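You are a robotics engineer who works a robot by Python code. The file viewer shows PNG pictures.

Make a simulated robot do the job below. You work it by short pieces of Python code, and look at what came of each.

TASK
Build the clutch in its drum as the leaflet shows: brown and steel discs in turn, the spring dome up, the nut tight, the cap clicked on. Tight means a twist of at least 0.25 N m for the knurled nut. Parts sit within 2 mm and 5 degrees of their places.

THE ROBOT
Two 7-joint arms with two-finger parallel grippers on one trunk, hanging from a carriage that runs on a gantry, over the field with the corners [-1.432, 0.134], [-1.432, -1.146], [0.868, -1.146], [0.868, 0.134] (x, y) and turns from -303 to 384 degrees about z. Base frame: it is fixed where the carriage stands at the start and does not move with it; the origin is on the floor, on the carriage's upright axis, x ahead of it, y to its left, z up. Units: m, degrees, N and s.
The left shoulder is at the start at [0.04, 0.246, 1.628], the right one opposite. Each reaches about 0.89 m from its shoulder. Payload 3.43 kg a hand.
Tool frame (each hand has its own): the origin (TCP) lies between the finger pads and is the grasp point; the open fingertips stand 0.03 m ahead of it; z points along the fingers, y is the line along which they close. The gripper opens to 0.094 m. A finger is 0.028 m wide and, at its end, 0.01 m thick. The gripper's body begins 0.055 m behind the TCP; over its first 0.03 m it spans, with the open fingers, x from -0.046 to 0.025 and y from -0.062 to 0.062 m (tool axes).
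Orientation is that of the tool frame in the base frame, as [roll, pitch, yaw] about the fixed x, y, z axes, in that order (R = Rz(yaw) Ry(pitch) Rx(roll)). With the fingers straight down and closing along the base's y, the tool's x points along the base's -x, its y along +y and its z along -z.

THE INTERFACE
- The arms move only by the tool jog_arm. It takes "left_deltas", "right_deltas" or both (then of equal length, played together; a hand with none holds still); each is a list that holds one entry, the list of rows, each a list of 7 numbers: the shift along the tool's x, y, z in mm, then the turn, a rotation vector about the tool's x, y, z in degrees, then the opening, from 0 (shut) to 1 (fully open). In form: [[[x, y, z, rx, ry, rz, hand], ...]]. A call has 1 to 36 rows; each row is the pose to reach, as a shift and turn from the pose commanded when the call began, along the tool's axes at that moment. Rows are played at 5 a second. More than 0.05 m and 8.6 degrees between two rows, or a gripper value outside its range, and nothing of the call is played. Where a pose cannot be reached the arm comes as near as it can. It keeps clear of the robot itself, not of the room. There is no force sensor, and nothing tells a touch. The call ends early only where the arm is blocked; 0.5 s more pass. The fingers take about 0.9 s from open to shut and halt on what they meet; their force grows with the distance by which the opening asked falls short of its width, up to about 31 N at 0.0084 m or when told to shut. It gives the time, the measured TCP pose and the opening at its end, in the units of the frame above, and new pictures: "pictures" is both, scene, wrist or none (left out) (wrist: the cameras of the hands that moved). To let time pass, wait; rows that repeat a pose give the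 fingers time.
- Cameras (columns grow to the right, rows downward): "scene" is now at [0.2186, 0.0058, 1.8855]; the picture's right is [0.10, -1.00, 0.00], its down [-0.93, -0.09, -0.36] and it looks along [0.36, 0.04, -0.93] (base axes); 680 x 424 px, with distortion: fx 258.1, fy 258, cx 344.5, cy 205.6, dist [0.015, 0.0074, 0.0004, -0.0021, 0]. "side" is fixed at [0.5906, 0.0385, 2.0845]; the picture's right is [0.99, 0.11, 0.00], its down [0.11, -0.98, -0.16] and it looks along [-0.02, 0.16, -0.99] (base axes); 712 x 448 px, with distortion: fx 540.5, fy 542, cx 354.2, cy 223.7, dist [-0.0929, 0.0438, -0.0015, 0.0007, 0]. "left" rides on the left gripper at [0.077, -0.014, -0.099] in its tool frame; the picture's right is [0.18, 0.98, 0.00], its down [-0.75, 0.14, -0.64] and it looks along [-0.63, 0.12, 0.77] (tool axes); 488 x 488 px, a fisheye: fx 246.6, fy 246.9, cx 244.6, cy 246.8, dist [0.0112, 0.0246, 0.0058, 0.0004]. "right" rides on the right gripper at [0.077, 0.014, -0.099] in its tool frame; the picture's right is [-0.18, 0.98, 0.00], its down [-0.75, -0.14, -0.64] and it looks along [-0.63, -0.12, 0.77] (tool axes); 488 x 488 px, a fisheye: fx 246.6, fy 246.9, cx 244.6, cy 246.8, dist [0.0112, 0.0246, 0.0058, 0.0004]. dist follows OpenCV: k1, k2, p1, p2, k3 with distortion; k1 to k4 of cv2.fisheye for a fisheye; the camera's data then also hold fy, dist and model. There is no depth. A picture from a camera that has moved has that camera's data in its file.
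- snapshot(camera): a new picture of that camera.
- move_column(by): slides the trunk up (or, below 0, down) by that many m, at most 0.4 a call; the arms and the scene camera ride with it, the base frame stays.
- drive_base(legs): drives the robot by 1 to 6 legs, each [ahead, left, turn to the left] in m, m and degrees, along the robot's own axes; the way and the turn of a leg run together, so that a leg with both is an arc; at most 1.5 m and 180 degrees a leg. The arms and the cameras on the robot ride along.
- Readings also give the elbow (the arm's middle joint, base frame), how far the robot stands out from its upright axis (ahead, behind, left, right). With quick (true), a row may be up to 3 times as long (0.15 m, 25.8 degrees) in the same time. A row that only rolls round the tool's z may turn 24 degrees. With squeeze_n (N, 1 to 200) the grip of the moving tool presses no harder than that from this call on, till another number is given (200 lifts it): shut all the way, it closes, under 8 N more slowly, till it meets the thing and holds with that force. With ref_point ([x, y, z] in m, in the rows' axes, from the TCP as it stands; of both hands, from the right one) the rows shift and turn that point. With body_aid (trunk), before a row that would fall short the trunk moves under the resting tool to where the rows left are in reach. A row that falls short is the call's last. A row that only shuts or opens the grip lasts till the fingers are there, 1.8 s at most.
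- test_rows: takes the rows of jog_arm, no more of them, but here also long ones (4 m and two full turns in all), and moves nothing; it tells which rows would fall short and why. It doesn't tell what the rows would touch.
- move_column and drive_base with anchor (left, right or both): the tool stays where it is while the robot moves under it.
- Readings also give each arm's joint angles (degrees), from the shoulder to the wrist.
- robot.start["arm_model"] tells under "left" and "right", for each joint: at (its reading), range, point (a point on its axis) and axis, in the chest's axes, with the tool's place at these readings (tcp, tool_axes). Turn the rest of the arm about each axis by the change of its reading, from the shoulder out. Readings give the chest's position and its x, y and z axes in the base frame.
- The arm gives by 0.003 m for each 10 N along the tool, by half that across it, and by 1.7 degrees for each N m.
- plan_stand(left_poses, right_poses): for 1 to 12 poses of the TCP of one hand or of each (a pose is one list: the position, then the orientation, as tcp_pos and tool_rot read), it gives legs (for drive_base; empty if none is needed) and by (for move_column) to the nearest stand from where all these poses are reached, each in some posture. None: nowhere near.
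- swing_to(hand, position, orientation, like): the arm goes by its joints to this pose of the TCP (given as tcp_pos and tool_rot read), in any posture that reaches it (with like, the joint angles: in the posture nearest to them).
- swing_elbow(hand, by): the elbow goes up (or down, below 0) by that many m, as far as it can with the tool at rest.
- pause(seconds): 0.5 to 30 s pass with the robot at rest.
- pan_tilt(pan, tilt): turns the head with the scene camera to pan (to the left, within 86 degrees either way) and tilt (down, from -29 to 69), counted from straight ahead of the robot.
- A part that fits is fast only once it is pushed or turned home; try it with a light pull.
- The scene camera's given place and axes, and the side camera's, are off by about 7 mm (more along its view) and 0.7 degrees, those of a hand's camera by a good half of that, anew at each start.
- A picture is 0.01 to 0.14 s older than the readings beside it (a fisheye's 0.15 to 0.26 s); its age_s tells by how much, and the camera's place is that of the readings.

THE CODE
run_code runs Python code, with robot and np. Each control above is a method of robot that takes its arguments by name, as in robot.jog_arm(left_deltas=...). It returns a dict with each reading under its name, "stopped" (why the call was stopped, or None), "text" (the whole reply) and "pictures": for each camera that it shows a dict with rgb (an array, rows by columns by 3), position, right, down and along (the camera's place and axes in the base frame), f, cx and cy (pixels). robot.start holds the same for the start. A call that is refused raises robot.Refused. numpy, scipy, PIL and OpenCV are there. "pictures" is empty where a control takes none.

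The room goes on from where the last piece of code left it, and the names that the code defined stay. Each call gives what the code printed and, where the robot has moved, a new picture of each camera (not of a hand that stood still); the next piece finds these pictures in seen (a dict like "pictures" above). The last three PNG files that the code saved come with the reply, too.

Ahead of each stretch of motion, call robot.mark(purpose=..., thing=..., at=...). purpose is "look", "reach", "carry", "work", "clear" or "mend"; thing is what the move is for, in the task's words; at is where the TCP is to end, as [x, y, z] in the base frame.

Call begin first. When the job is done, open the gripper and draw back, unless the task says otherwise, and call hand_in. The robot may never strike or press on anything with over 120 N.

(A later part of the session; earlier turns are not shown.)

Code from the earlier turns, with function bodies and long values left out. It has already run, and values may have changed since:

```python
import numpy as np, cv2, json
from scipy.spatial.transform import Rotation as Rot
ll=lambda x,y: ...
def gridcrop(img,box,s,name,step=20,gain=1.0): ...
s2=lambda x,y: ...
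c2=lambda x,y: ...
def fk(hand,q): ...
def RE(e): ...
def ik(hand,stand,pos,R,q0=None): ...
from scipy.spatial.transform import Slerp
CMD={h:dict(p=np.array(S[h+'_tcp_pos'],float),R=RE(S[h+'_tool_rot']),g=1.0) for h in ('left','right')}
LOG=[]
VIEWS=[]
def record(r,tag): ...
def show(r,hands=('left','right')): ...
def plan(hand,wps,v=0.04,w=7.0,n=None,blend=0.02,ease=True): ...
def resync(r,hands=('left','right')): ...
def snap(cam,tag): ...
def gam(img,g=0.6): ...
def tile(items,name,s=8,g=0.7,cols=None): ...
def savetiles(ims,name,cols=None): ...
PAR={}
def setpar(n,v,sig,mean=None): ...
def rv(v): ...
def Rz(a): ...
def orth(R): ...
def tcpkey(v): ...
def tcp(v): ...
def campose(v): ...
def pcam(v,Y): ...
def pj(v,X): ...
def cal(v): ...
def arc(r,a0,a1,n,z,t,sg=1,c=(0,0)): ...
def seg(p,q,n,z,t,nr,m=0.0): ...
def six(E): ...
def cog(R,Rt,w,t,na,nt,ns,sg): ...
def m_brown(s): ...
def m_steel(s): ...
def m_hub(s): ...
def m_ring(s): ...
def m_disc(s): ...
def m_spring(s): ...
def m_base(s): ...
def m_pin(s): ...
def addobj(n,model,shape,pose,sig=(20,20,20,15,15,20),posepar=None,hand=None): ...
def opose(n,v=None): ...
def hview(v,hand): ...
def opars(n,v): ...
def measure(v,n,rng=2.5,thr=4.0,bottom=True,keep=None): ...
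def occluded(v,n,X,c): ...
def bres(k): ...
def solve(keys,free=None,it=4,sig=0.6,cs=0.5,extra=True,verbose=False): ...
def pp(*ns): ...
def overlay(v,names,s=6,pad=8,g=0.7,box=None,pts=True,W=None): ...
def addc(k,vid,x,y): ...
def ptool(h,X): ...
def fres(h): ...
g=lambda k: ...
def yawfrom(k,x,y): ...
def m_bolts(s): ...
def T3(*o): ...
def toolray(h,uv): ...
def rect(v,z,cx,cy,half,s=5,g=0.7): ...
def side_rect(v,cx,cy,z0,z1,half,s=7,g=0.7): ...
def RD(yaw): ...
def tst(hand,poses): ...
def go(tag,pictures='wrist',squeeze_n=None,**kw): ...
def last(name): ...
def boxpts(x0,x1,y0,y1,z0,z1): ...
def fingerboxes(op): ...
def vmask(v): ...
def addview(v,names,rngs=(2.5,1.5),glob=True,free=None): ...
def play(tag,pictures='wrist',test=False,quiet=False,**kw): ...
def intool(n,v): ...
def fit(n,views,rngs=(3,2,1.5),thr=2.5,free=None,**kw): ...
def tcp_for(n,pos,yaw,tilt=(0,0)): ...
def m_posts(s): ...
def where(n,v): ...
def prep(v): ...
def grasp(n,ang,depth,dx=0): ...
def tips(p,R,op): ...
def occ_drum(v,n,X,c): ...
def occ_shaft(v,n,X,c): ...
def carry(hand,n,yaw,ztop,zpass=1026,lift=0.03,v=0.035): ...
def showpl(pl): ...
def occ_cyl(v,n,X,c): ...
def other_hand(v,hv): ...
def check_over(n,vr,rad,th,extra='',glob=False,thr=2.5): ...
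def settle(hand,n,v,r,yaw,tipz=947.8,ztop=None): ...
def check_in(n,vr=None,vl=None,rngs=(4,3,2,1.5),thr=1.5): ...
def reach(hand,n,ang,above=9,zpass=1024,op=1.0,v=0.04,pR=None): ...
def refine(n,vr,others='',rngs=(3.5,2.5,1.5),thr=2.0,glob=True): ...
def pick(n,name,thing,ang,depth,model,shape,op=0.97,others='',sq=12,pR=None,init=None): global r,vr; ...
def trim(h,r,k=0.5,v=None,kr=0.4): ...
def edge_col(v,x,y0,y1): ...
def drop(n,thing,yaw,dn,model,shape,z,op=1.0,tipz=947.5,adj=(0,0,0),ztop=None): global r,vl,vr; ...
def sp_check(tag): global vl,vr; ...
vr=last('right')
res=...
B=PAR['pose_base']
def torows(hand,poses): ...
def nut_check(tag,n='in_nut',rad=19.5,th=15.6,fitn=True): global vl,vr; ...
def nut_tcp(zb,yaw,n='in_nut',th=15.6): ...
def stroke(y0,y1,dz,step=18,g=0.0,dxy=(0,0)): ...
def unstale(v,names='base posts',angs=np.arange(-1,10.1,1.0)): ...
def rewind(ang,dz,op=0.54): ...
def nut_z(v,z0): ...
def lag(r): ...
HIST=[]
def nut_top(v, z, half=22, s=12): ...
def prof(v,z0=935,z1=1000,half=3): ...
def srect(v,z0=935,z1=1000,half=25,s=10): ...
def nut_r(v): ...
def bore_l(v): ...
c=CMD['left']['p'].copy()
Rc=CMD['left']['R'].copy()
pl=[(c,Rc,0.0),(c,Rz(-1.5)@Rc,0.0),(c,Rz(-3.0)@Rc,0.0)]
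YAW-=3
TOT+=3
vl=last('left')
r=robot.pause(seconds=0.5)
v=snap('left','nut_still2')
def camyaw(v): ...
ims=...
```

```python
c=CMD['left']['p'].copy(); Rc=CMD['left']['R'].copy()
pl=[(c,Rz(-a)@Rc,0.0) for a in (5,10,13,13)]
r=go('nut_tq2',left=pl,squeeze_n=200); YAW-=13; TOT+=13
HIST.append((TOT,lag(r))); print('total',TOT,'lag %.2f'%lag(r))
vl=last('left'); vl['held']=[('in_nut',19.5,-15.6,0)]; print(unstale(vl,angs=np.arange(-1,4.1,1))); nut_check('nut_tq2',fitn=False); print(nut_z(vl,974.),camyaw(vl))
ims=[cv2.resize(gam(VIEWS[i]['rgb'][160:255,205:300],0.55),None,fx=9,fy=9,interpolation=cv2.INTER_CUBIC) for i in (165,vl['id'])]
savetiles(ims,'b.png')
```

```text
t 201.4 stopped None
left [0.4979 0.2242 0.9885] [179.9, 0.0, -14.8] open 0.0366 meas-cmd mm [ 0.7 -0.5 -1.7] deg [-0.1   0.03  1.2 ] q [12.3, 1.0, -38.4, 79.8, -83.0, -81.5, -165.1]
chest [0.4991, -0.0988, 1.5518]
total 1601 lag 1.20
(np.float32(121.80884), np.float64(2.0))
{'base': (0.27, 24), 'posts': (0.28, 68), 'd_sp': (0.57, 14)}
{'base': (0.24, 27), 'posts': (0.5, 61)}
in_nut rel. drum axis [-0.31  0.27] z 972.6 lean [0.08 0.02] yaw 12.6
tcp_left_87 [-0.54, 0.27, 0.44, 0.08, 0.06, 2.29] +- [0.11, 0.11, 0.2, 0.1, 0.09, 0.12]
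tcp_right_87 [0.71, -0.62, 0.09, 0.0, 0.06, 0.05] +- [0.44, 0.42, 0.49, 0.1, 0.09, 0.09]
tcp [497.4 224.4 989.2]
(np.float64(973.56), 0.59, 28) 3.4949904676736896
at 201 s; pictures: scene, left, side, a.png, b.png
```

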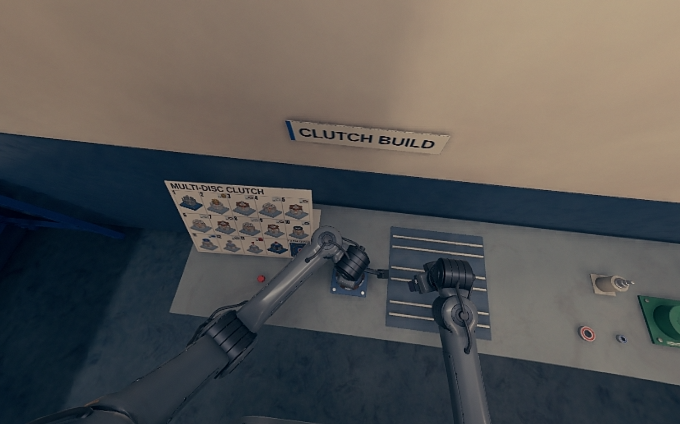

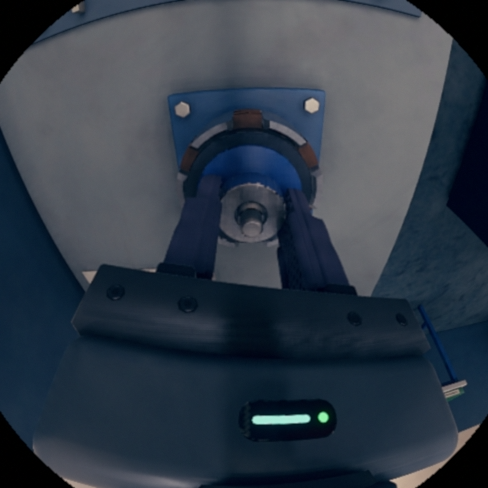

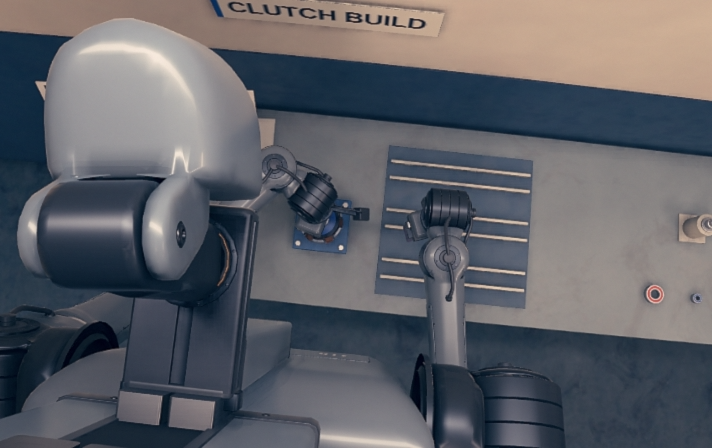

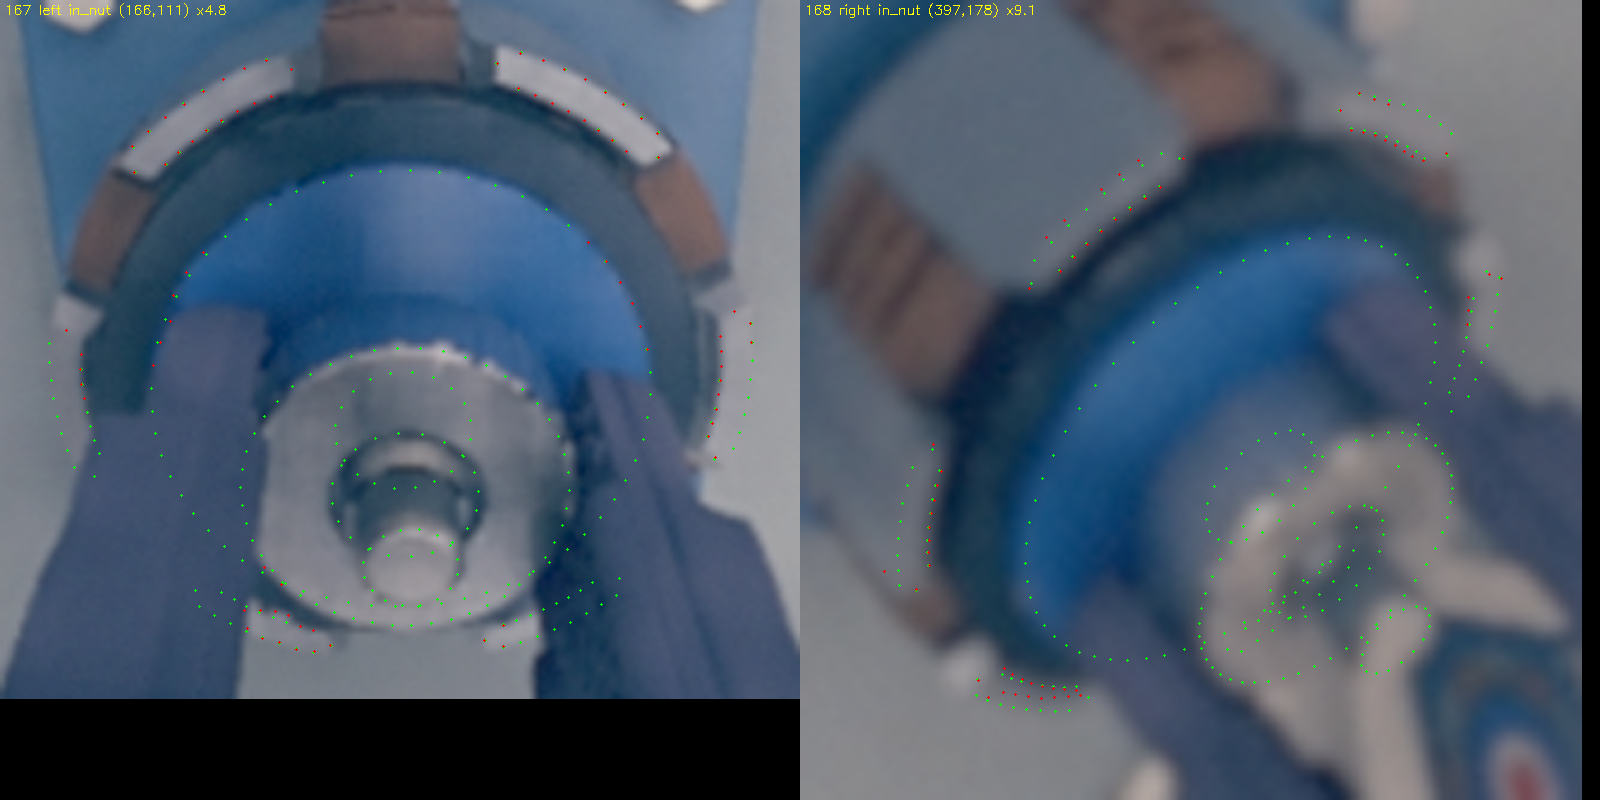

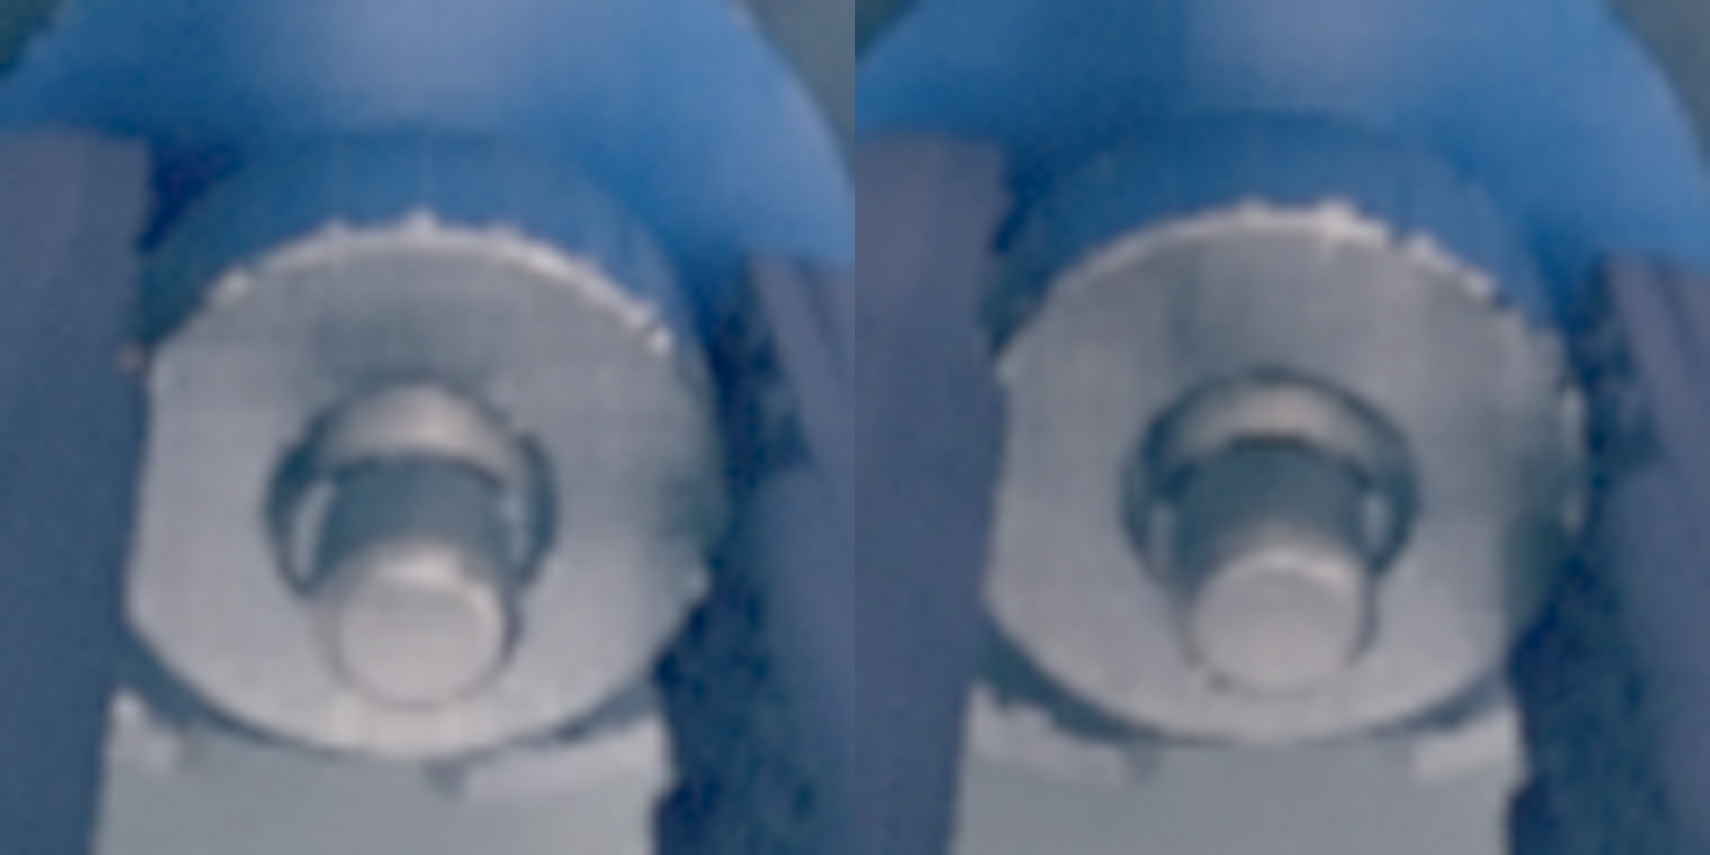

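```python
r=robot.pause(seconds=0.5); record(r,'pause'); show(r,('left',)); print('lag',lag(r))
v=snap('left','nut_still3'); prep(v); v['held']=[('in_nut',19.5,-15.6,0)]; print(unstale(v,angs=np.arange(-1,1.1,1))); nut_check('nut_still3',fitn=False); print(nut_z(vl,974), nut_r(vr), camyaw(vl))
ims=[cv2.resize(gam(VIEWS[i]['rgb'][160:255,205:300],0.55),None,fx=9,fy=9,interpolation=cv2.INTER_CUBIC) for i in (167,vl['id'])]
savetiles(ims,'b.png')
```

```text
t 201.9 stopped None
left [0.4979 0.2242 0.9884] [179.9, 0.0, -14.9] open 0.0366 meas-cmd mm [ 0.7 -0.5 -1.8] deg [-0.1   0.03  1.1 ] q [12.4, 1.0, -38.4, 79.7, -83.1, -81.5, -165.2]
chest [0.4992, -0.0988, 1.5518]
lag 1.0999997207639274
(np.float32(132.74146), np.float64(0.0))
{'base': (0.23, 24), 'posts': (0.29, 69), 'd_sp': (0.49, 14)}
{'base': (0.31, 27), 'posts': (0.5, 64)}
in_nut rel. drum axis [-0.18  0.21] z 972.6 lean [0.1  0.04] yaw 10.14
tcp_left_88 [-0.26, 0.27, 0.73, 0.05, 0.07, -0.07] +- [0.1, 0.11, 0.2, 0.1, 0.09, 0.12]
tcp_right_88 [0.6, -0.59, 0.11, 0.01, 0.07, 0.05] +- [0.44, 0.42, 0.49, 0.1, 0.1, 0.09]
tcp [497.5 224.4 989.2]
(np.float64(973.66), 0.62, 29) [np.float64(963.92), np.float64(946.85), np.float64(965.37), np.float64(948.55)] 1.03413736928007
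at 202 s; pictures: scene, side, a.png, b.png
```

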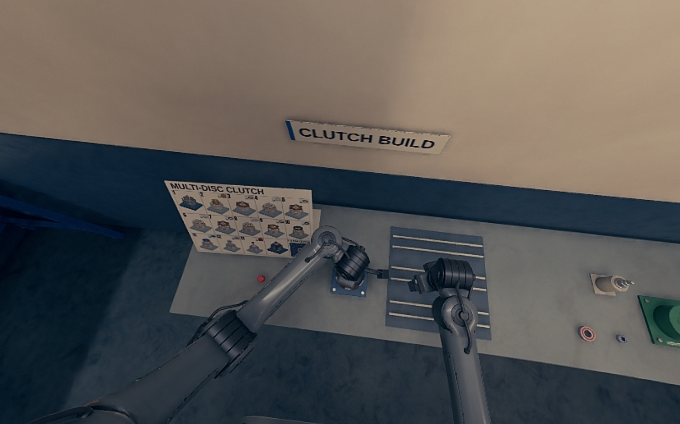

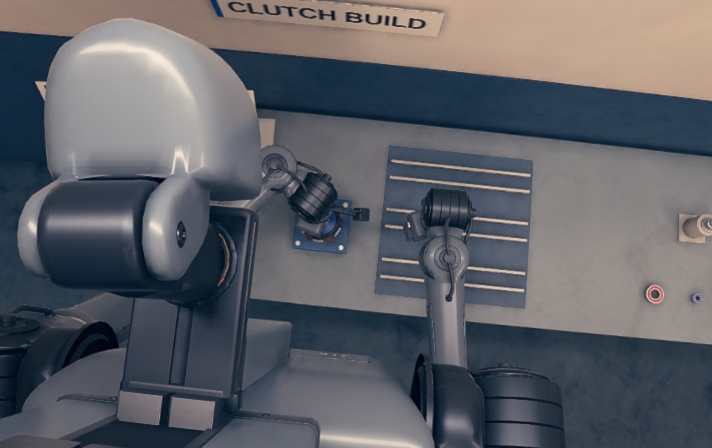

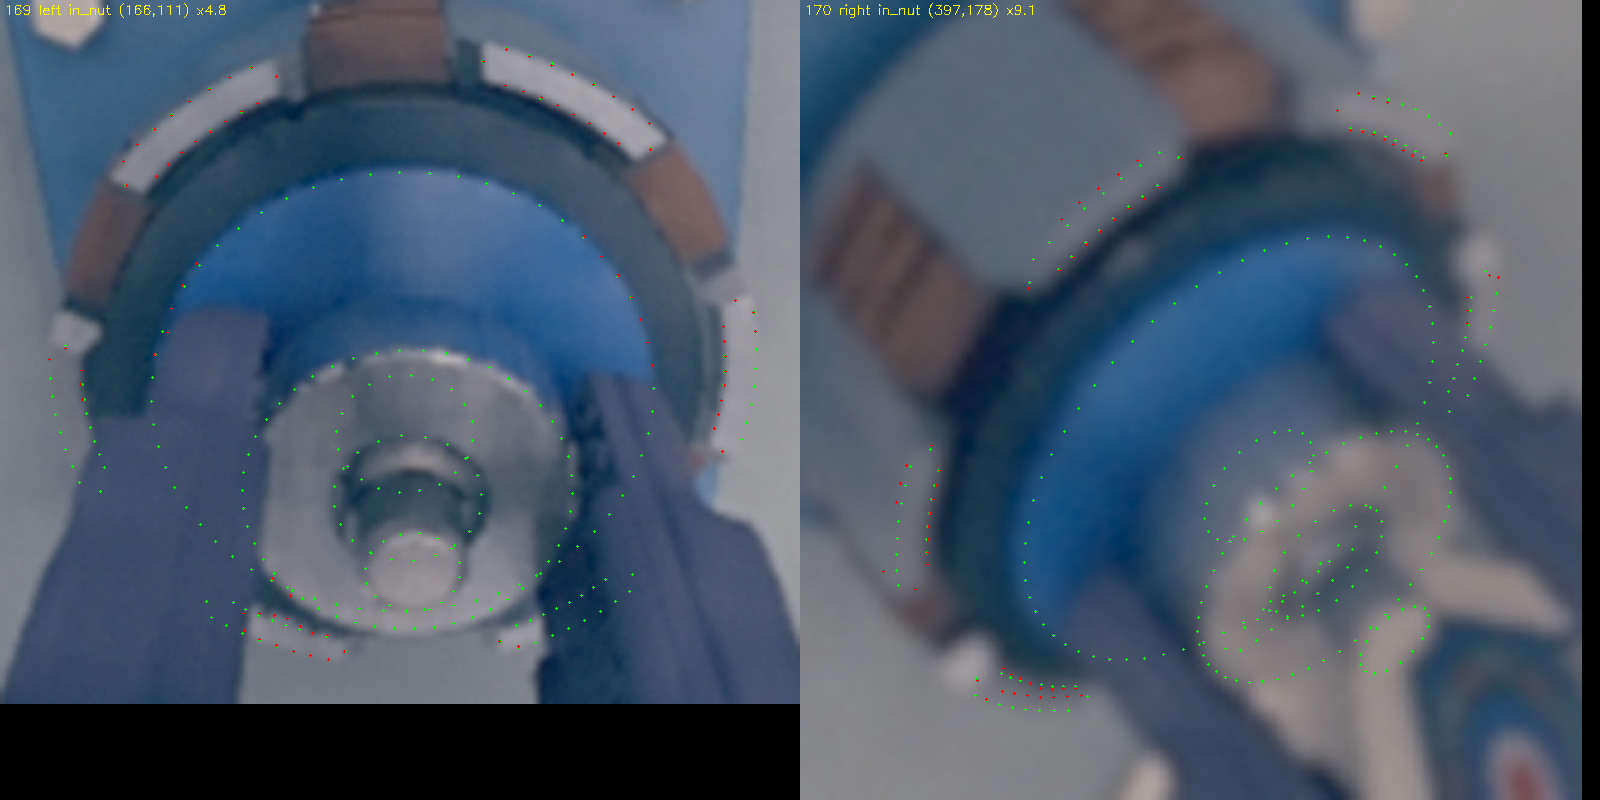

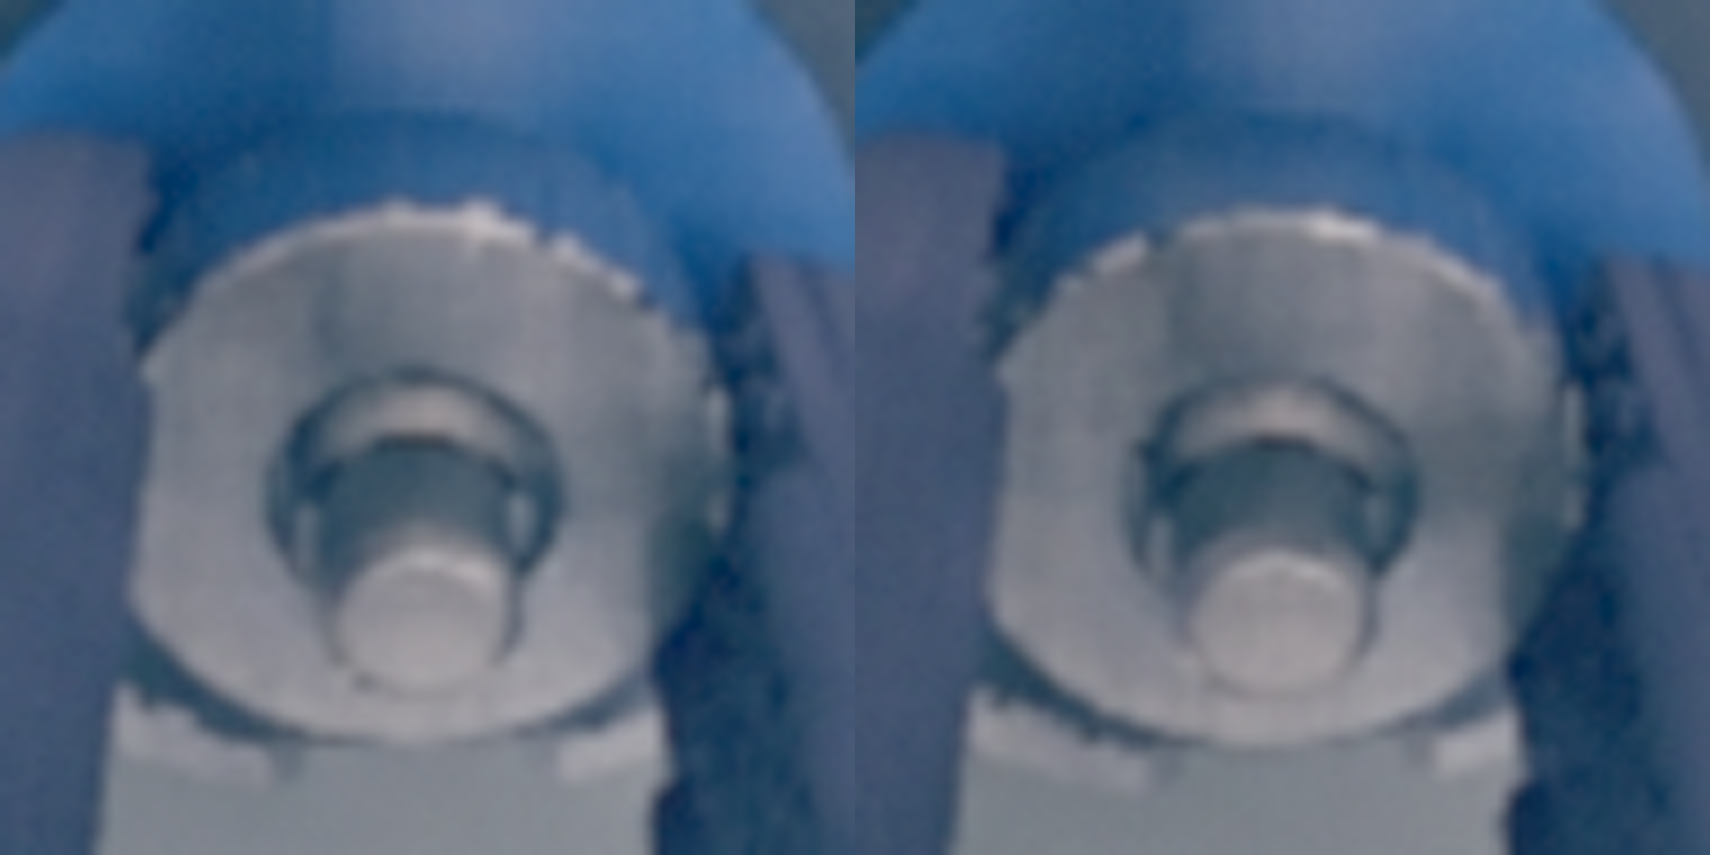

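```python
c=CMD['left']['p'].copy(); Rc=CMD['left']['R'].copy()
robot.mark(purpose='clear',thing='knurled nut',at=[c[0],c[1],1.03])
r=go('nut_rel',left=[(c,Rc,0.56)]); print('lag',lag(r))
vl=last('left'); vl['held']=[]; print(unstale(vl,angs=np.arange(-1,1.1,1))); print(addview(vl,'base posts')); print(nut_z(vl,974),camyaw(vl),np.round(tcp(vl)[0],1))
savetiles([overlay(vl,['d_nut','pin','d_sp','posts'],W=900,pad=10,g=0.6)],'a.png')
```

```text
t 202.8 stopped None
left [0.4979 0.2243 0.9904] [179.9, 0.0, -16.1] open 0.0526 meas-cmd mm [ 0.7 -0.4  0.2] deg [-0.1   0.03 -0.1 ] q [12.6, 1.1, -38.7, 79.6, -83.5, -81.2, -165.7]
chest [0.4991, -0.0986, 1.5518]
lag -0.09999997461520328
(np.float32(76.496956), np.float64(1.0))
{'base': (0.27, 24), 'posts': (0.27, 78)}
(np.float64(973.88), 0.63, 40) 0.008899242314152534 [497.3 225.8 990.4]
at 203 s; pictures: scene, left, side, a.png
```

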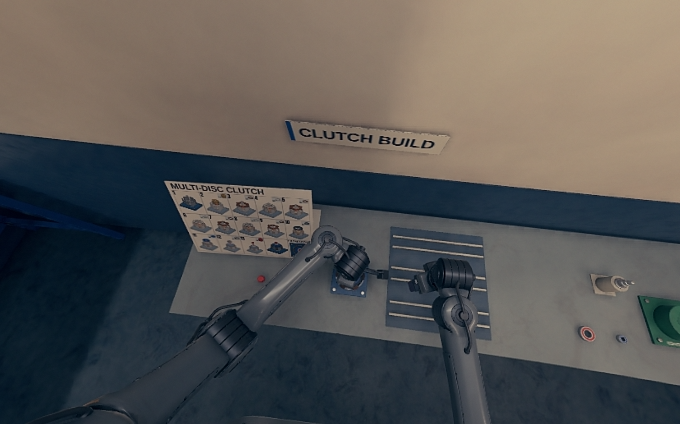

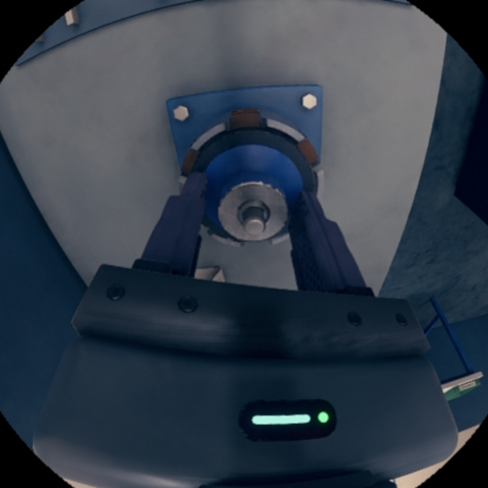

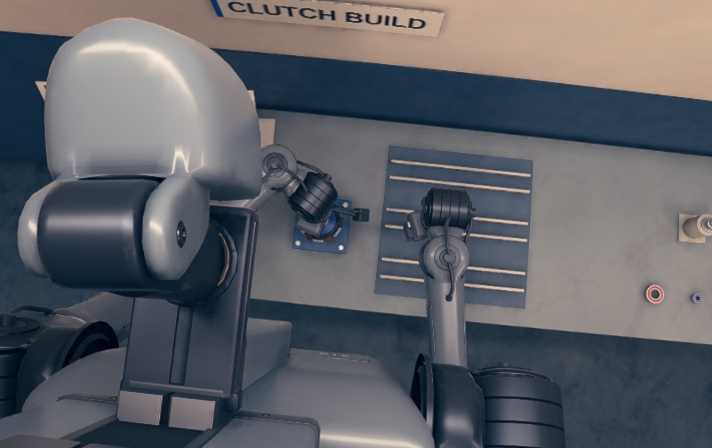

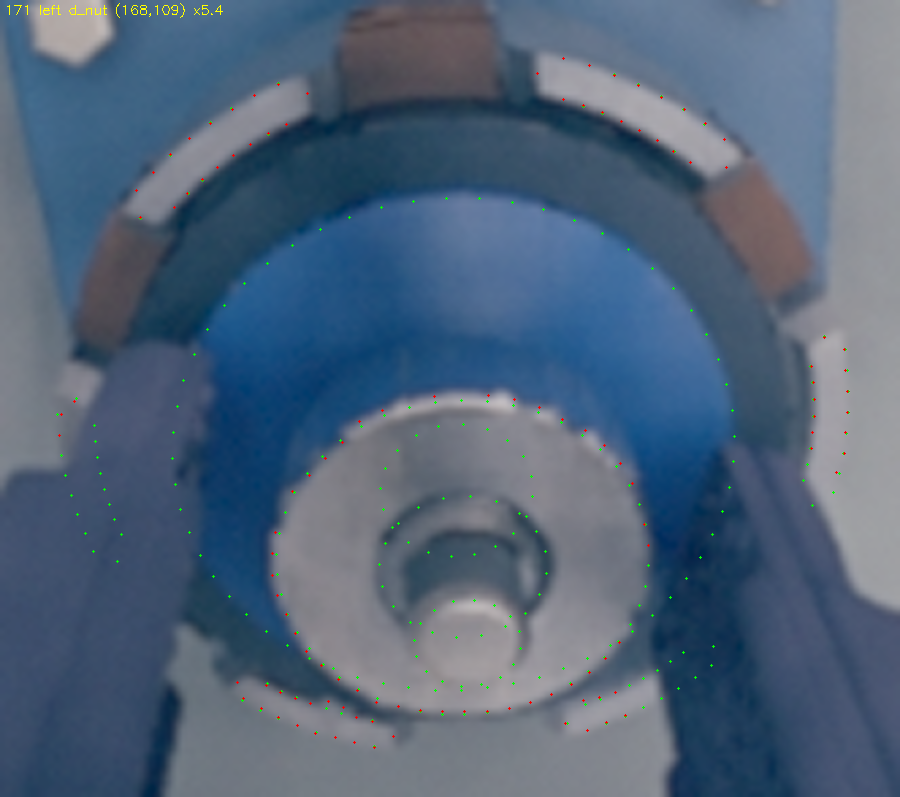

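```python
CMD['left']['p']=tcp(vl)[0]/1e3
C=PAR['pose_cap']; c=CMD['left']['p'].copy()
print(np.round(Rot.from_matrix(CMD['left']['R']@RD(-376).T).as_rotvec(degrees=True),3))
pe=np.array([C[0],C[1],920.0])/1e3
w=[(np.r_[c[:2],1.028],RD(-355),0.56),(np.array([0.41,0.205,1.028]),RD(-308),0.52),(np.array([0.30,0.188,1.0]),RD(-250),0.48),(pe+[0,0,0.04],RD(-188),0.45),(pe,RD(-180),0.45)]
pl=plan('left',w,v=0.034,w=19,blend=0.016)
showpl(pl)
robot.mark(purpose='reach',thing='red cap',at=[pe[0],pe[1],0.912])
r=go('to_cap',left=pl+[pl[-1]])
vl=last('left')
for rng in (4,3,2,1.5):
    measure(vl,'cap',rng,thr=2.0); res=solve([(vl['id'],'cap')],free=[tcpkey(vl)],it=2,cs=0.6,extra=False)
print(res); pp(tcpkey(vl)); print('in tool',np.round(intool('cap',vl),2), 'tcp',np.round(tcp(vl)[0],1))
vr=snap('right','nut_done'); prep(vr); print(addview(vr,'base posts'))
savetiles([overlay(vl,['cap'],W=800,pad=45,g=0.6),overlay(vr,['d_nut','pin','d_sp'],W=800,pad=15,g=0.6)],'a.png')
```

```text
[-0. -0.  0.]
[497. 226. 998.] r=2 [180.   0. -12.] 0.56
[ 497.  226. 1018.] r=2 [180.   0.  -0.] 0.56
[ 474.  220. 1028.] r=24 [180.   0.  17.] 0.55
[ 441.  212. 1028.] r=58 [180.   0.  35.] 0.53
[ 408.  205. 1027.] r=91 [180.   0.  53.] 0.52
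[ 376.  200. 1019.] r=124 [180.   0.  70.] 0.51
[ 343.  195. 1011.] r=157 [180.   0.  87.] 0.5
[ 311.  190. 1003.] r=190 [180.   0. 104.] 0.48
[279. 187. 992.] r=222 [180.   0. 123.] 0.47
[247. 185. 980.] r=254 [180.   0. 142.] 0.46
[215. 183. 967.] r=286 [180.   0. 160.] 0.46
[196. 182. 948.] r=305 [180.   0. 174.] 0.45
[196. 182. 927.] r=305 [180.   0. 179.] 0.45
[196. 182. 920.] r=305 [180.   0. 180.] 0.45
Traceback (most recent call last):
  File "code126", line 9, in <module>
    r=go('to_cap',left=pl+[pl[-1]])
  File "code19", line 9, in go
    r=play(tag,pictures=pictures,**kw,**ex)
  File "code21", line 40, in play
    r=robot.jog_arm(**args,pictures=pictures,**kw)
Refused: row 2 steps farther than a row can; nothing moved
at 203 s; pictures: scene, side
```

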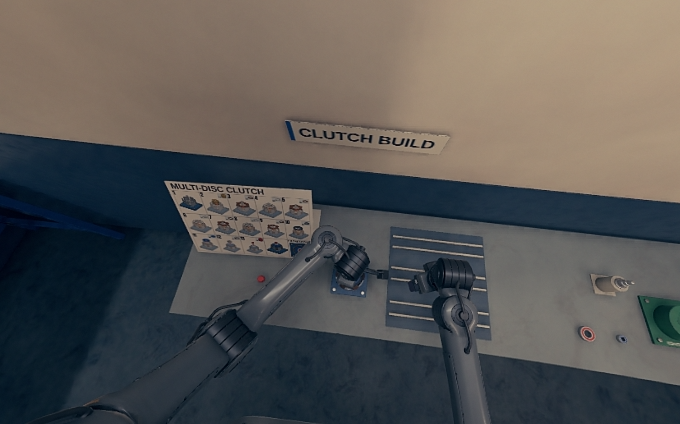

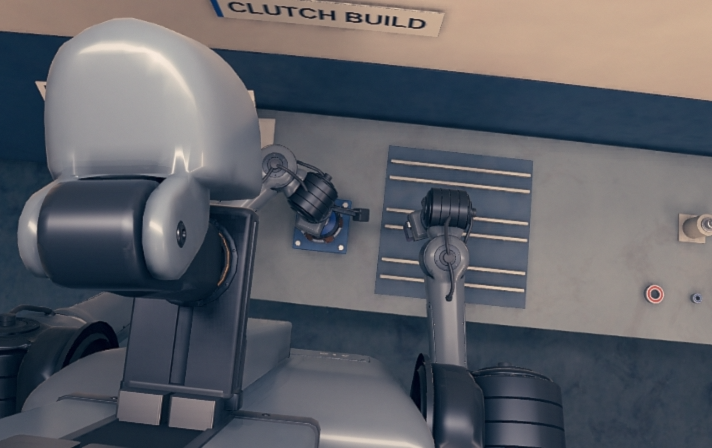

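```python
YC=-232
w=[(np.r_[c[:2],1.027],RD(-361),0.56),(np.array([0.41,0.205,1.028]),RD(-330),0.52),(np.array([0.30,0.186,1.0]),RD(-289),0.48),(pe+[0,0,0.04],RD(YC-13),0.45),(pe,RD(YC),0.45)]
pl=plan('left',w,v=0.034,w=8.2,blend=0.03)
showpl(pl)
robot.mark(purpose='reach',thing='red cap',at=[pe[0],pe[1],0.912])
r=go('to_cap',left=pl+[pl[-1]])
vl=last('left')
for rng in (4,3,2,1.5):
    measure(vl,'cap',rng,thr=2.0); res=solve([(vl['id'],'cap')],free=[tcpkey(vl)],it=2,cs=0.6,extra=False)
print(res); pp(tcpkey(vl)); print('in tool',np.round(intool('cap',vl),2), 'tcp',np.round(tcp(vl)[0],1))
vr=snap('right','nut_done'); prep(vr); print(addview(vr,'base posts'))
savetiles([overlay(vl,['cap'],W=800,pad=45,g=0.6),overlay(vr,['d_nut','pin','d_sp'],W=800,pad=15,g=0.6)],'a.png')
```

```text
[497. 226. 995.] r=2 [180.   0. -14.] 0.56
[ 497.  226. 1007.] r=2 [180.   0.  -9.] 0.56
[ 494.  225. 1023.] r=4 [180.   0.  -1.] 0.56
[ 475.  220. 1027.] r=23 [180.   0.   7.] 0.55
[ 452.  215. 1028.] r=47 [180.   0.  15.] 0.54
[ 429.  210. 1028.] r=70 [180.   0.  23.] 0.53
[ 406.  205. 1026.] r=94 [180.   0.  31.] 0.52
[ 384.  201. 1021.] r=116 [180.   0.  40.] 0.51
[ 362.  197. 1016.] r=138 [180.   0.  48.] 0.5
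[ 340.  193. 1010.] r=161 [180.   0.  56.] 0.49
[ 318.  189. 1005.] r=183 [180.   0.  64.] 0.49
[297. 186. 999.] r=204 [180.   0.  72.] 0.48
[277. 185. 991.] r=224 [180.   0.  81.] 0.47
[258. 185. 984.] r=243 [180.   0.  89.] 0.47
[238. 184. 976.] r=263 [180.   0.  97.] 0.46
[219. 183. 969.] r=282 [180.   0. 105.] 0.46
[201. 183. 960.] r=299 [180.   0. 113.] 0.45
[196. 182. 940.] r=305 [180.  -0. 121.] 0.45
[196. 182. 925.] r=305 [180.   0. 126.] 0.45
[196. 182. 920.] r=305 [180.  -0. 128.] 0.45
t 207.3 stopped None
left [0.1952 0.1791 0.9202] [179.7, -0.1, 128.0] open 0.0427 meas-cmd mm [-0.5 -3.3  0.2] deg [ 0.26 -0.17 -0.  ] q [-20.8, 3.7, 10.7, 96.5, -29.0, -74.5, -123.4]
chest [0.5009, -0.0984, 1.5524]
{(172, 'cap'): 0.3199304884500366}
tcp_left_90 [-0.01, 0.95, -0.57, 0.01, -0.01, 0.0] +- [0.25, 0.21, 0.52, 0.12, 0.12, 0.12]
in tool [ 1.190e+00 -1.590e+00 -2.607e+01  3.100e-01  1.000e-01 -1.280e+02] tcp [195.1 180.4 919.4]
{'base': (0.43, 27), 'posts': (0.55, 80)}
at 207 s; pictures: scene, left, side, a.png
```

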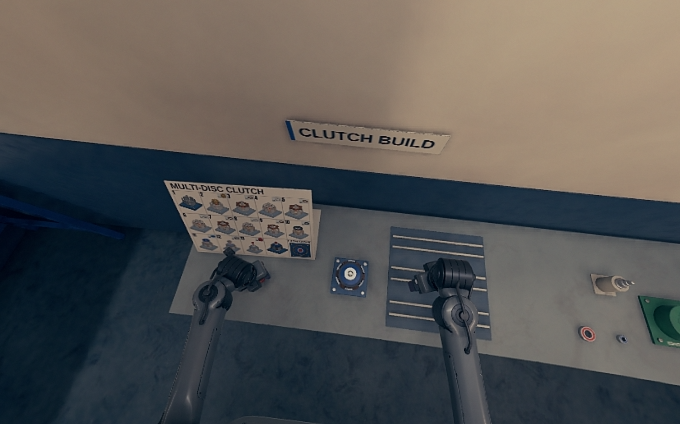

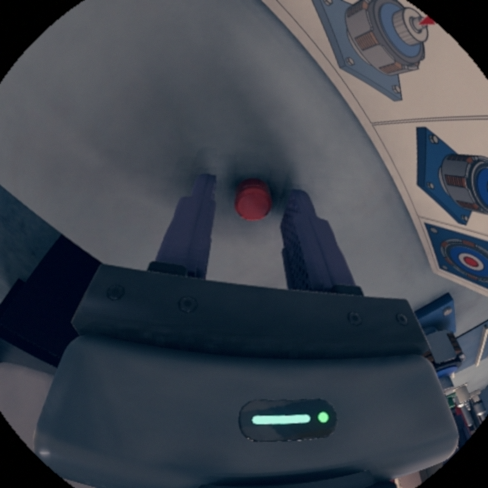

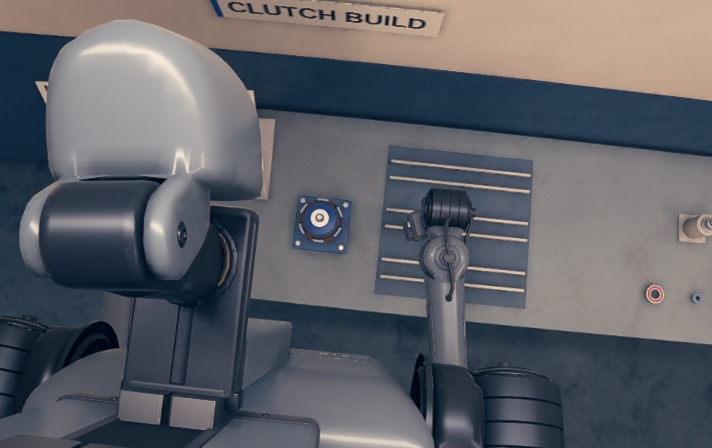

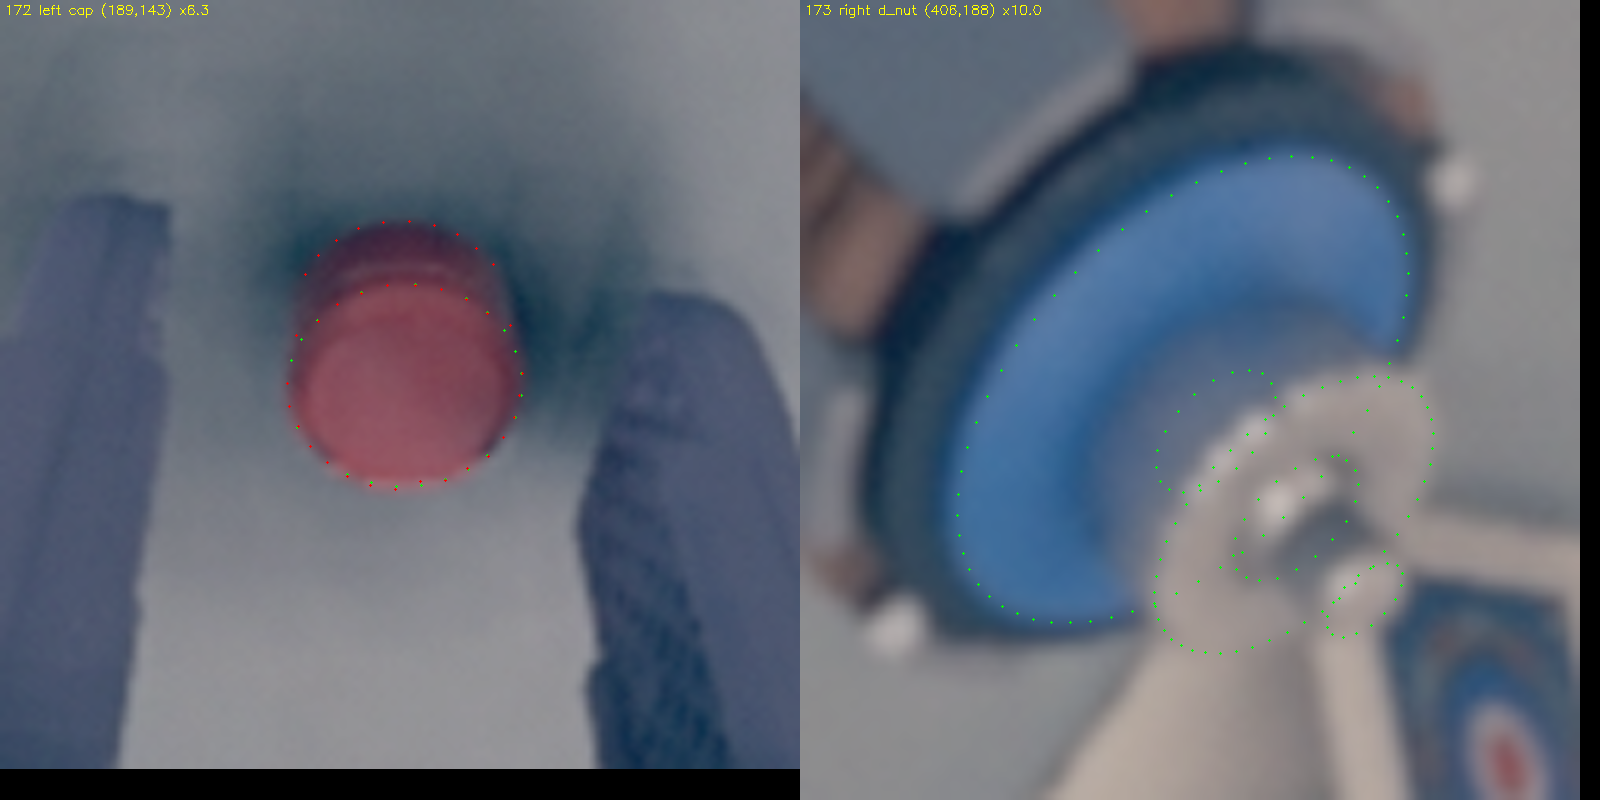

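```python
trim('left',r,1.0,vl)
pe=np.array([C[0],C[1],912.0])/1e3; R1=RD(YC)
robot.mark(purpose='reach',thing='red cap',at=list(pe))
pl=plan('left',[(pe,R1,0.38)],v=0.008)+[(pe,R1,0.0)]
r=go('grip_cap',left=pl,squeeze_n=25)
vl=last('left')
q=intool('cap',vl); q[1]=0; q[3:5]=0; print(q)
addobj('in_cap',m_disc,'s_cap',q,sig=(2,1,1,.3,.3,0.01),hand='left')
fit('in_cap',[vl],thr=2.0)
savetiles([overlay(vl,['in_cap'],W=800,pad=35,g=0.6),cv2.resize(gam(vl['rgb'][0:320,290:488],0.8),None,fx=3.2,fy=3.2,interpolation=cv2.INTER_CUBIC)],'a.png')
```

```text
t 208.6 stopped None
left [0.1958 0.1826 0.9113] [179.9, 0.2, 128.0] open 0.0211 meas-cmd mm [ 0.1  0.2 -0.7] deg [-0.1 -0.2  0. ] q [-19.8, 4.5, 9.5, 94.3, -28.2, -73.7, -123.1]
chest [0.5008, -0.0985, 1.5524]
[  -0.16920798    0.          -17.91902885    0.            0.
 -128.00017453]
in_cap {174: (0.43, 21)}
pose_in_cap [-0.02, 0.14, -18.04, -0.0, -0.02, -128.0] +- [0.48, 0.33, 0.77, 0.3, 0.3, 0.01]
at 209 s; pictures: scene, left, side, a.png
```

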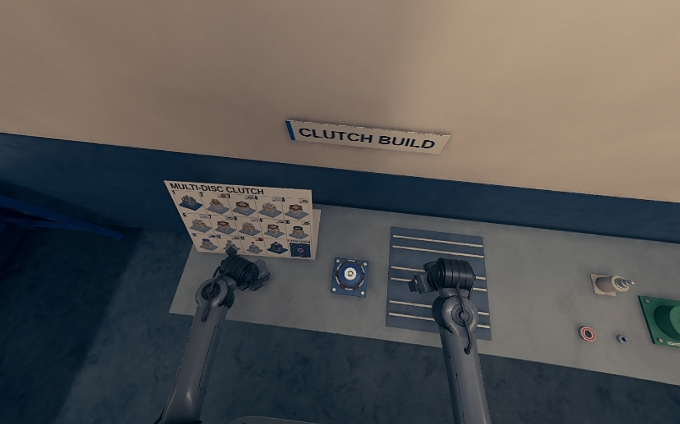

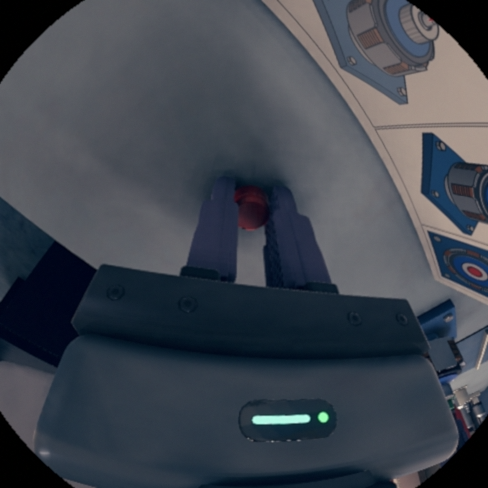

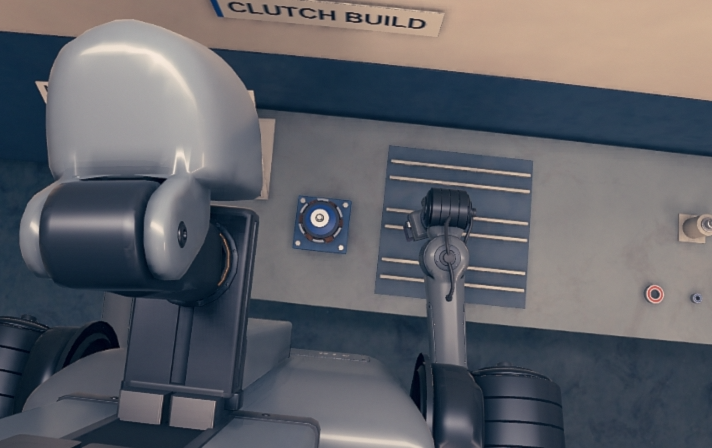

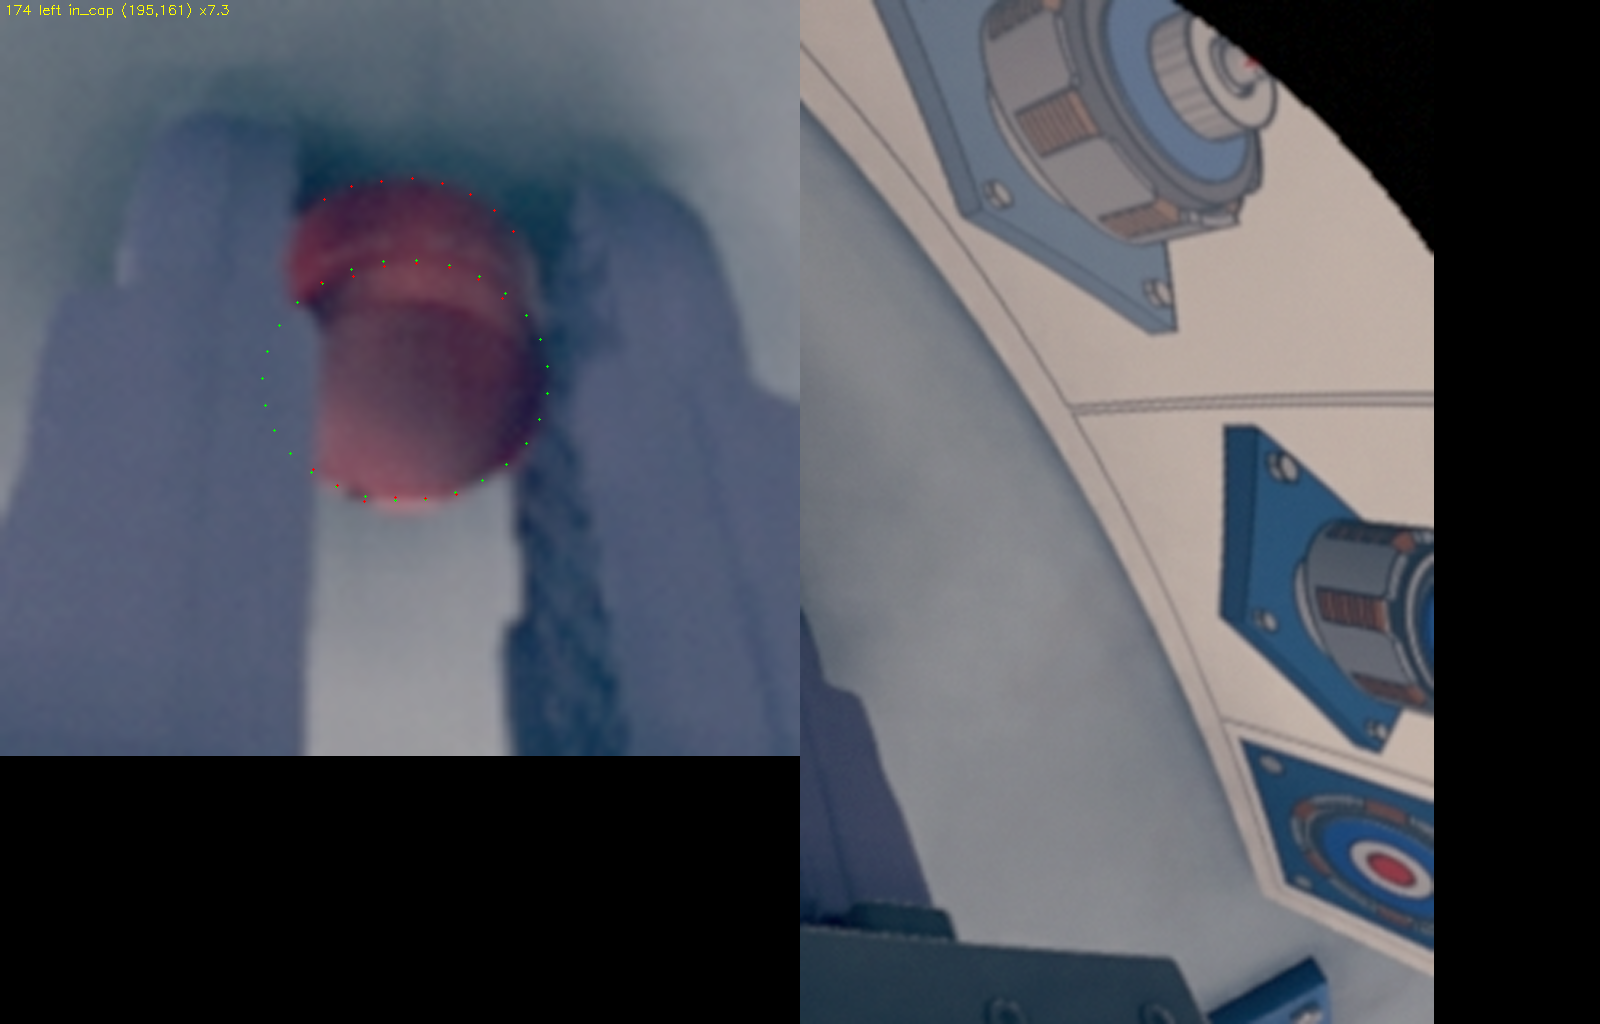

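```python
trim('left',r,0.5,kr=0.0)
YP=-199; R1=RD(YP); q=PAR['pose_in_cap']
pe=np.array([B[0],B[1],1022.5])/1e3
c=CMD['left']['p'].copy(); R0=CMD['left']['R']; sl=Slerp([0,1],Rot.from_matrix([R0,R1])); d=np.r_[c[:2]-pe[:2],0]; L=np.linalg.norm(d); d/=L
w=[(c+[0,0,0.02],sl(0.06).as_matrix(),0),(np.r_[(pe+d*0.14)[:2],1.012]-[0,0.008,0],sl(0.6).as_matrix(),0),(np.r_[(pe+d*0.06)[:2],1.035],sl(0.85).as_matrix(),0),(np.r_[pe[:2],1.037],R1,0),(pe,R1,0)]
pl=plan('left',w,v=0.034,blend=0.016)
showpl(pl)
robot.mark(purpose='carry',thing='red cap',at=[pe[0],pe[1],1.01])
r=go('cap_over',left=pl+[pl[-1]])
def cap_check(tag,fitn=True):
    global vl,vr
    vl=last('left'); vl['held']=[('in_cap',11.2,-14,1.5)]
    vr=snap('right',tag); prep(vr); other_hand(vr,vl); vr['held']=vl['held']
    print(addview(vl,'base posts d_nut',rngs=(3,2,1.5))); print(addview(vr,'base posts',rngs=(2,1.5)))
    if fitn: fit('in_cap',[vl,vr],thr=2.0)
    where('in_cap',vl); pp(tcpkey(vl),tcpkey(vr)); print('tcp',np.round(tcp(vl)[0],1))
    savetiles([overlay(vl,['in_cap','pin','d_nut'],W=800,pad=25,g=0.6),overlay(vr,['in_cap','pin','d_nut'],W=800,pad=15,g=0.6)],'a.png')
    savetiles([side_rect(vl,B[0],B[1],955,1020,25,s=12),side_rect(vr,B[0],B[1],955,1020,25,s=12)],'b.png')
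PAR['pose_d_nut'][2]=973.8
cap_check('cap_over')
```

```text
[196. 183. 919.] r=305 [180.   0. 129.] 0.0
[204. 183. 935.] r=296 [180.  -0. 131.] 0.0
[233. 186. 950.] r=267 [180.   0. 134.] 0.0
[264. 189. 965.] r=237 [180.   0. 137.] 0.0
[294. 191. 980.] r=206 [180.   0. 141.] 0.0
[325. 194. 995.] r=176 [180.   0. 144.] 0.0
[ 355.  197. 1010.] r=145 [180.   0. 147.] 0.0
[ 387.  204. 1020.] r=113 [180.   0. 151.] 0.0
[ 418.  211. 1029.] r=80 [180.   0. 154.] 0.0
[ 451.  218. 1035.] r=47 [180.   0. 157.] 0.0
[ 484.  222. 1036.] r=14 [180.   0. 160.] 0.0
[ 497.  224. 1029.] r=1 [180.   0. 161.] 0.0
[ 498.  224. 1022.] r=0 [180.   0. 161.] 0.0
t 211.6 stopped None
left [0.4997 0.2256 1.022 ] [180.0, -0.1, 160.9] open 0.021 meas-cmd mm [ 1.9  1.5 -0.5] deg [ 0.03  0.09 -0.1 ] q [-2.0, 1.6, -40.4, 97.5, -4.0, -94.9, -65.4]
chest [0.5009, -0.0985, 1.5524]
{'base': (0.25, 34), 'posts': (0.18, 72), 'd_nut': (0.7, 22)}
{'base': (0.19, 27), 'posts': (0.49, 76)}
in_cap {175: (0.4, 21), 176: (0.51, 25)}
pose_in_cap [-0.73, -0.07, -19.23, 0.0, -0.06, -128.0] +- [0.14, 0.23, 0.17, 0.3, 0.29, 0.01]
in_cap rel. drum axis [1.72 1.94] z 1005.0 lean [ 0.28 -0.16] yaw -27.03
tcp_left_92 [-0.47, 1.01, 2.23, 0.11, 0.13, 0.06] +- [0.15, 0.16, 0.25, 0.09, 0.09, 0.09]
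tcp_right_92 [0.64, -0.78, 0.23, 0.01, 0.06, 0.06] +- [0.42, 0.41, 0.48, 0.1, 0.09, 0.09]
tcp [ 498.8  226.2 1024.2]
at 212 s; pictures: scene, left, side, a.png, b.png
```

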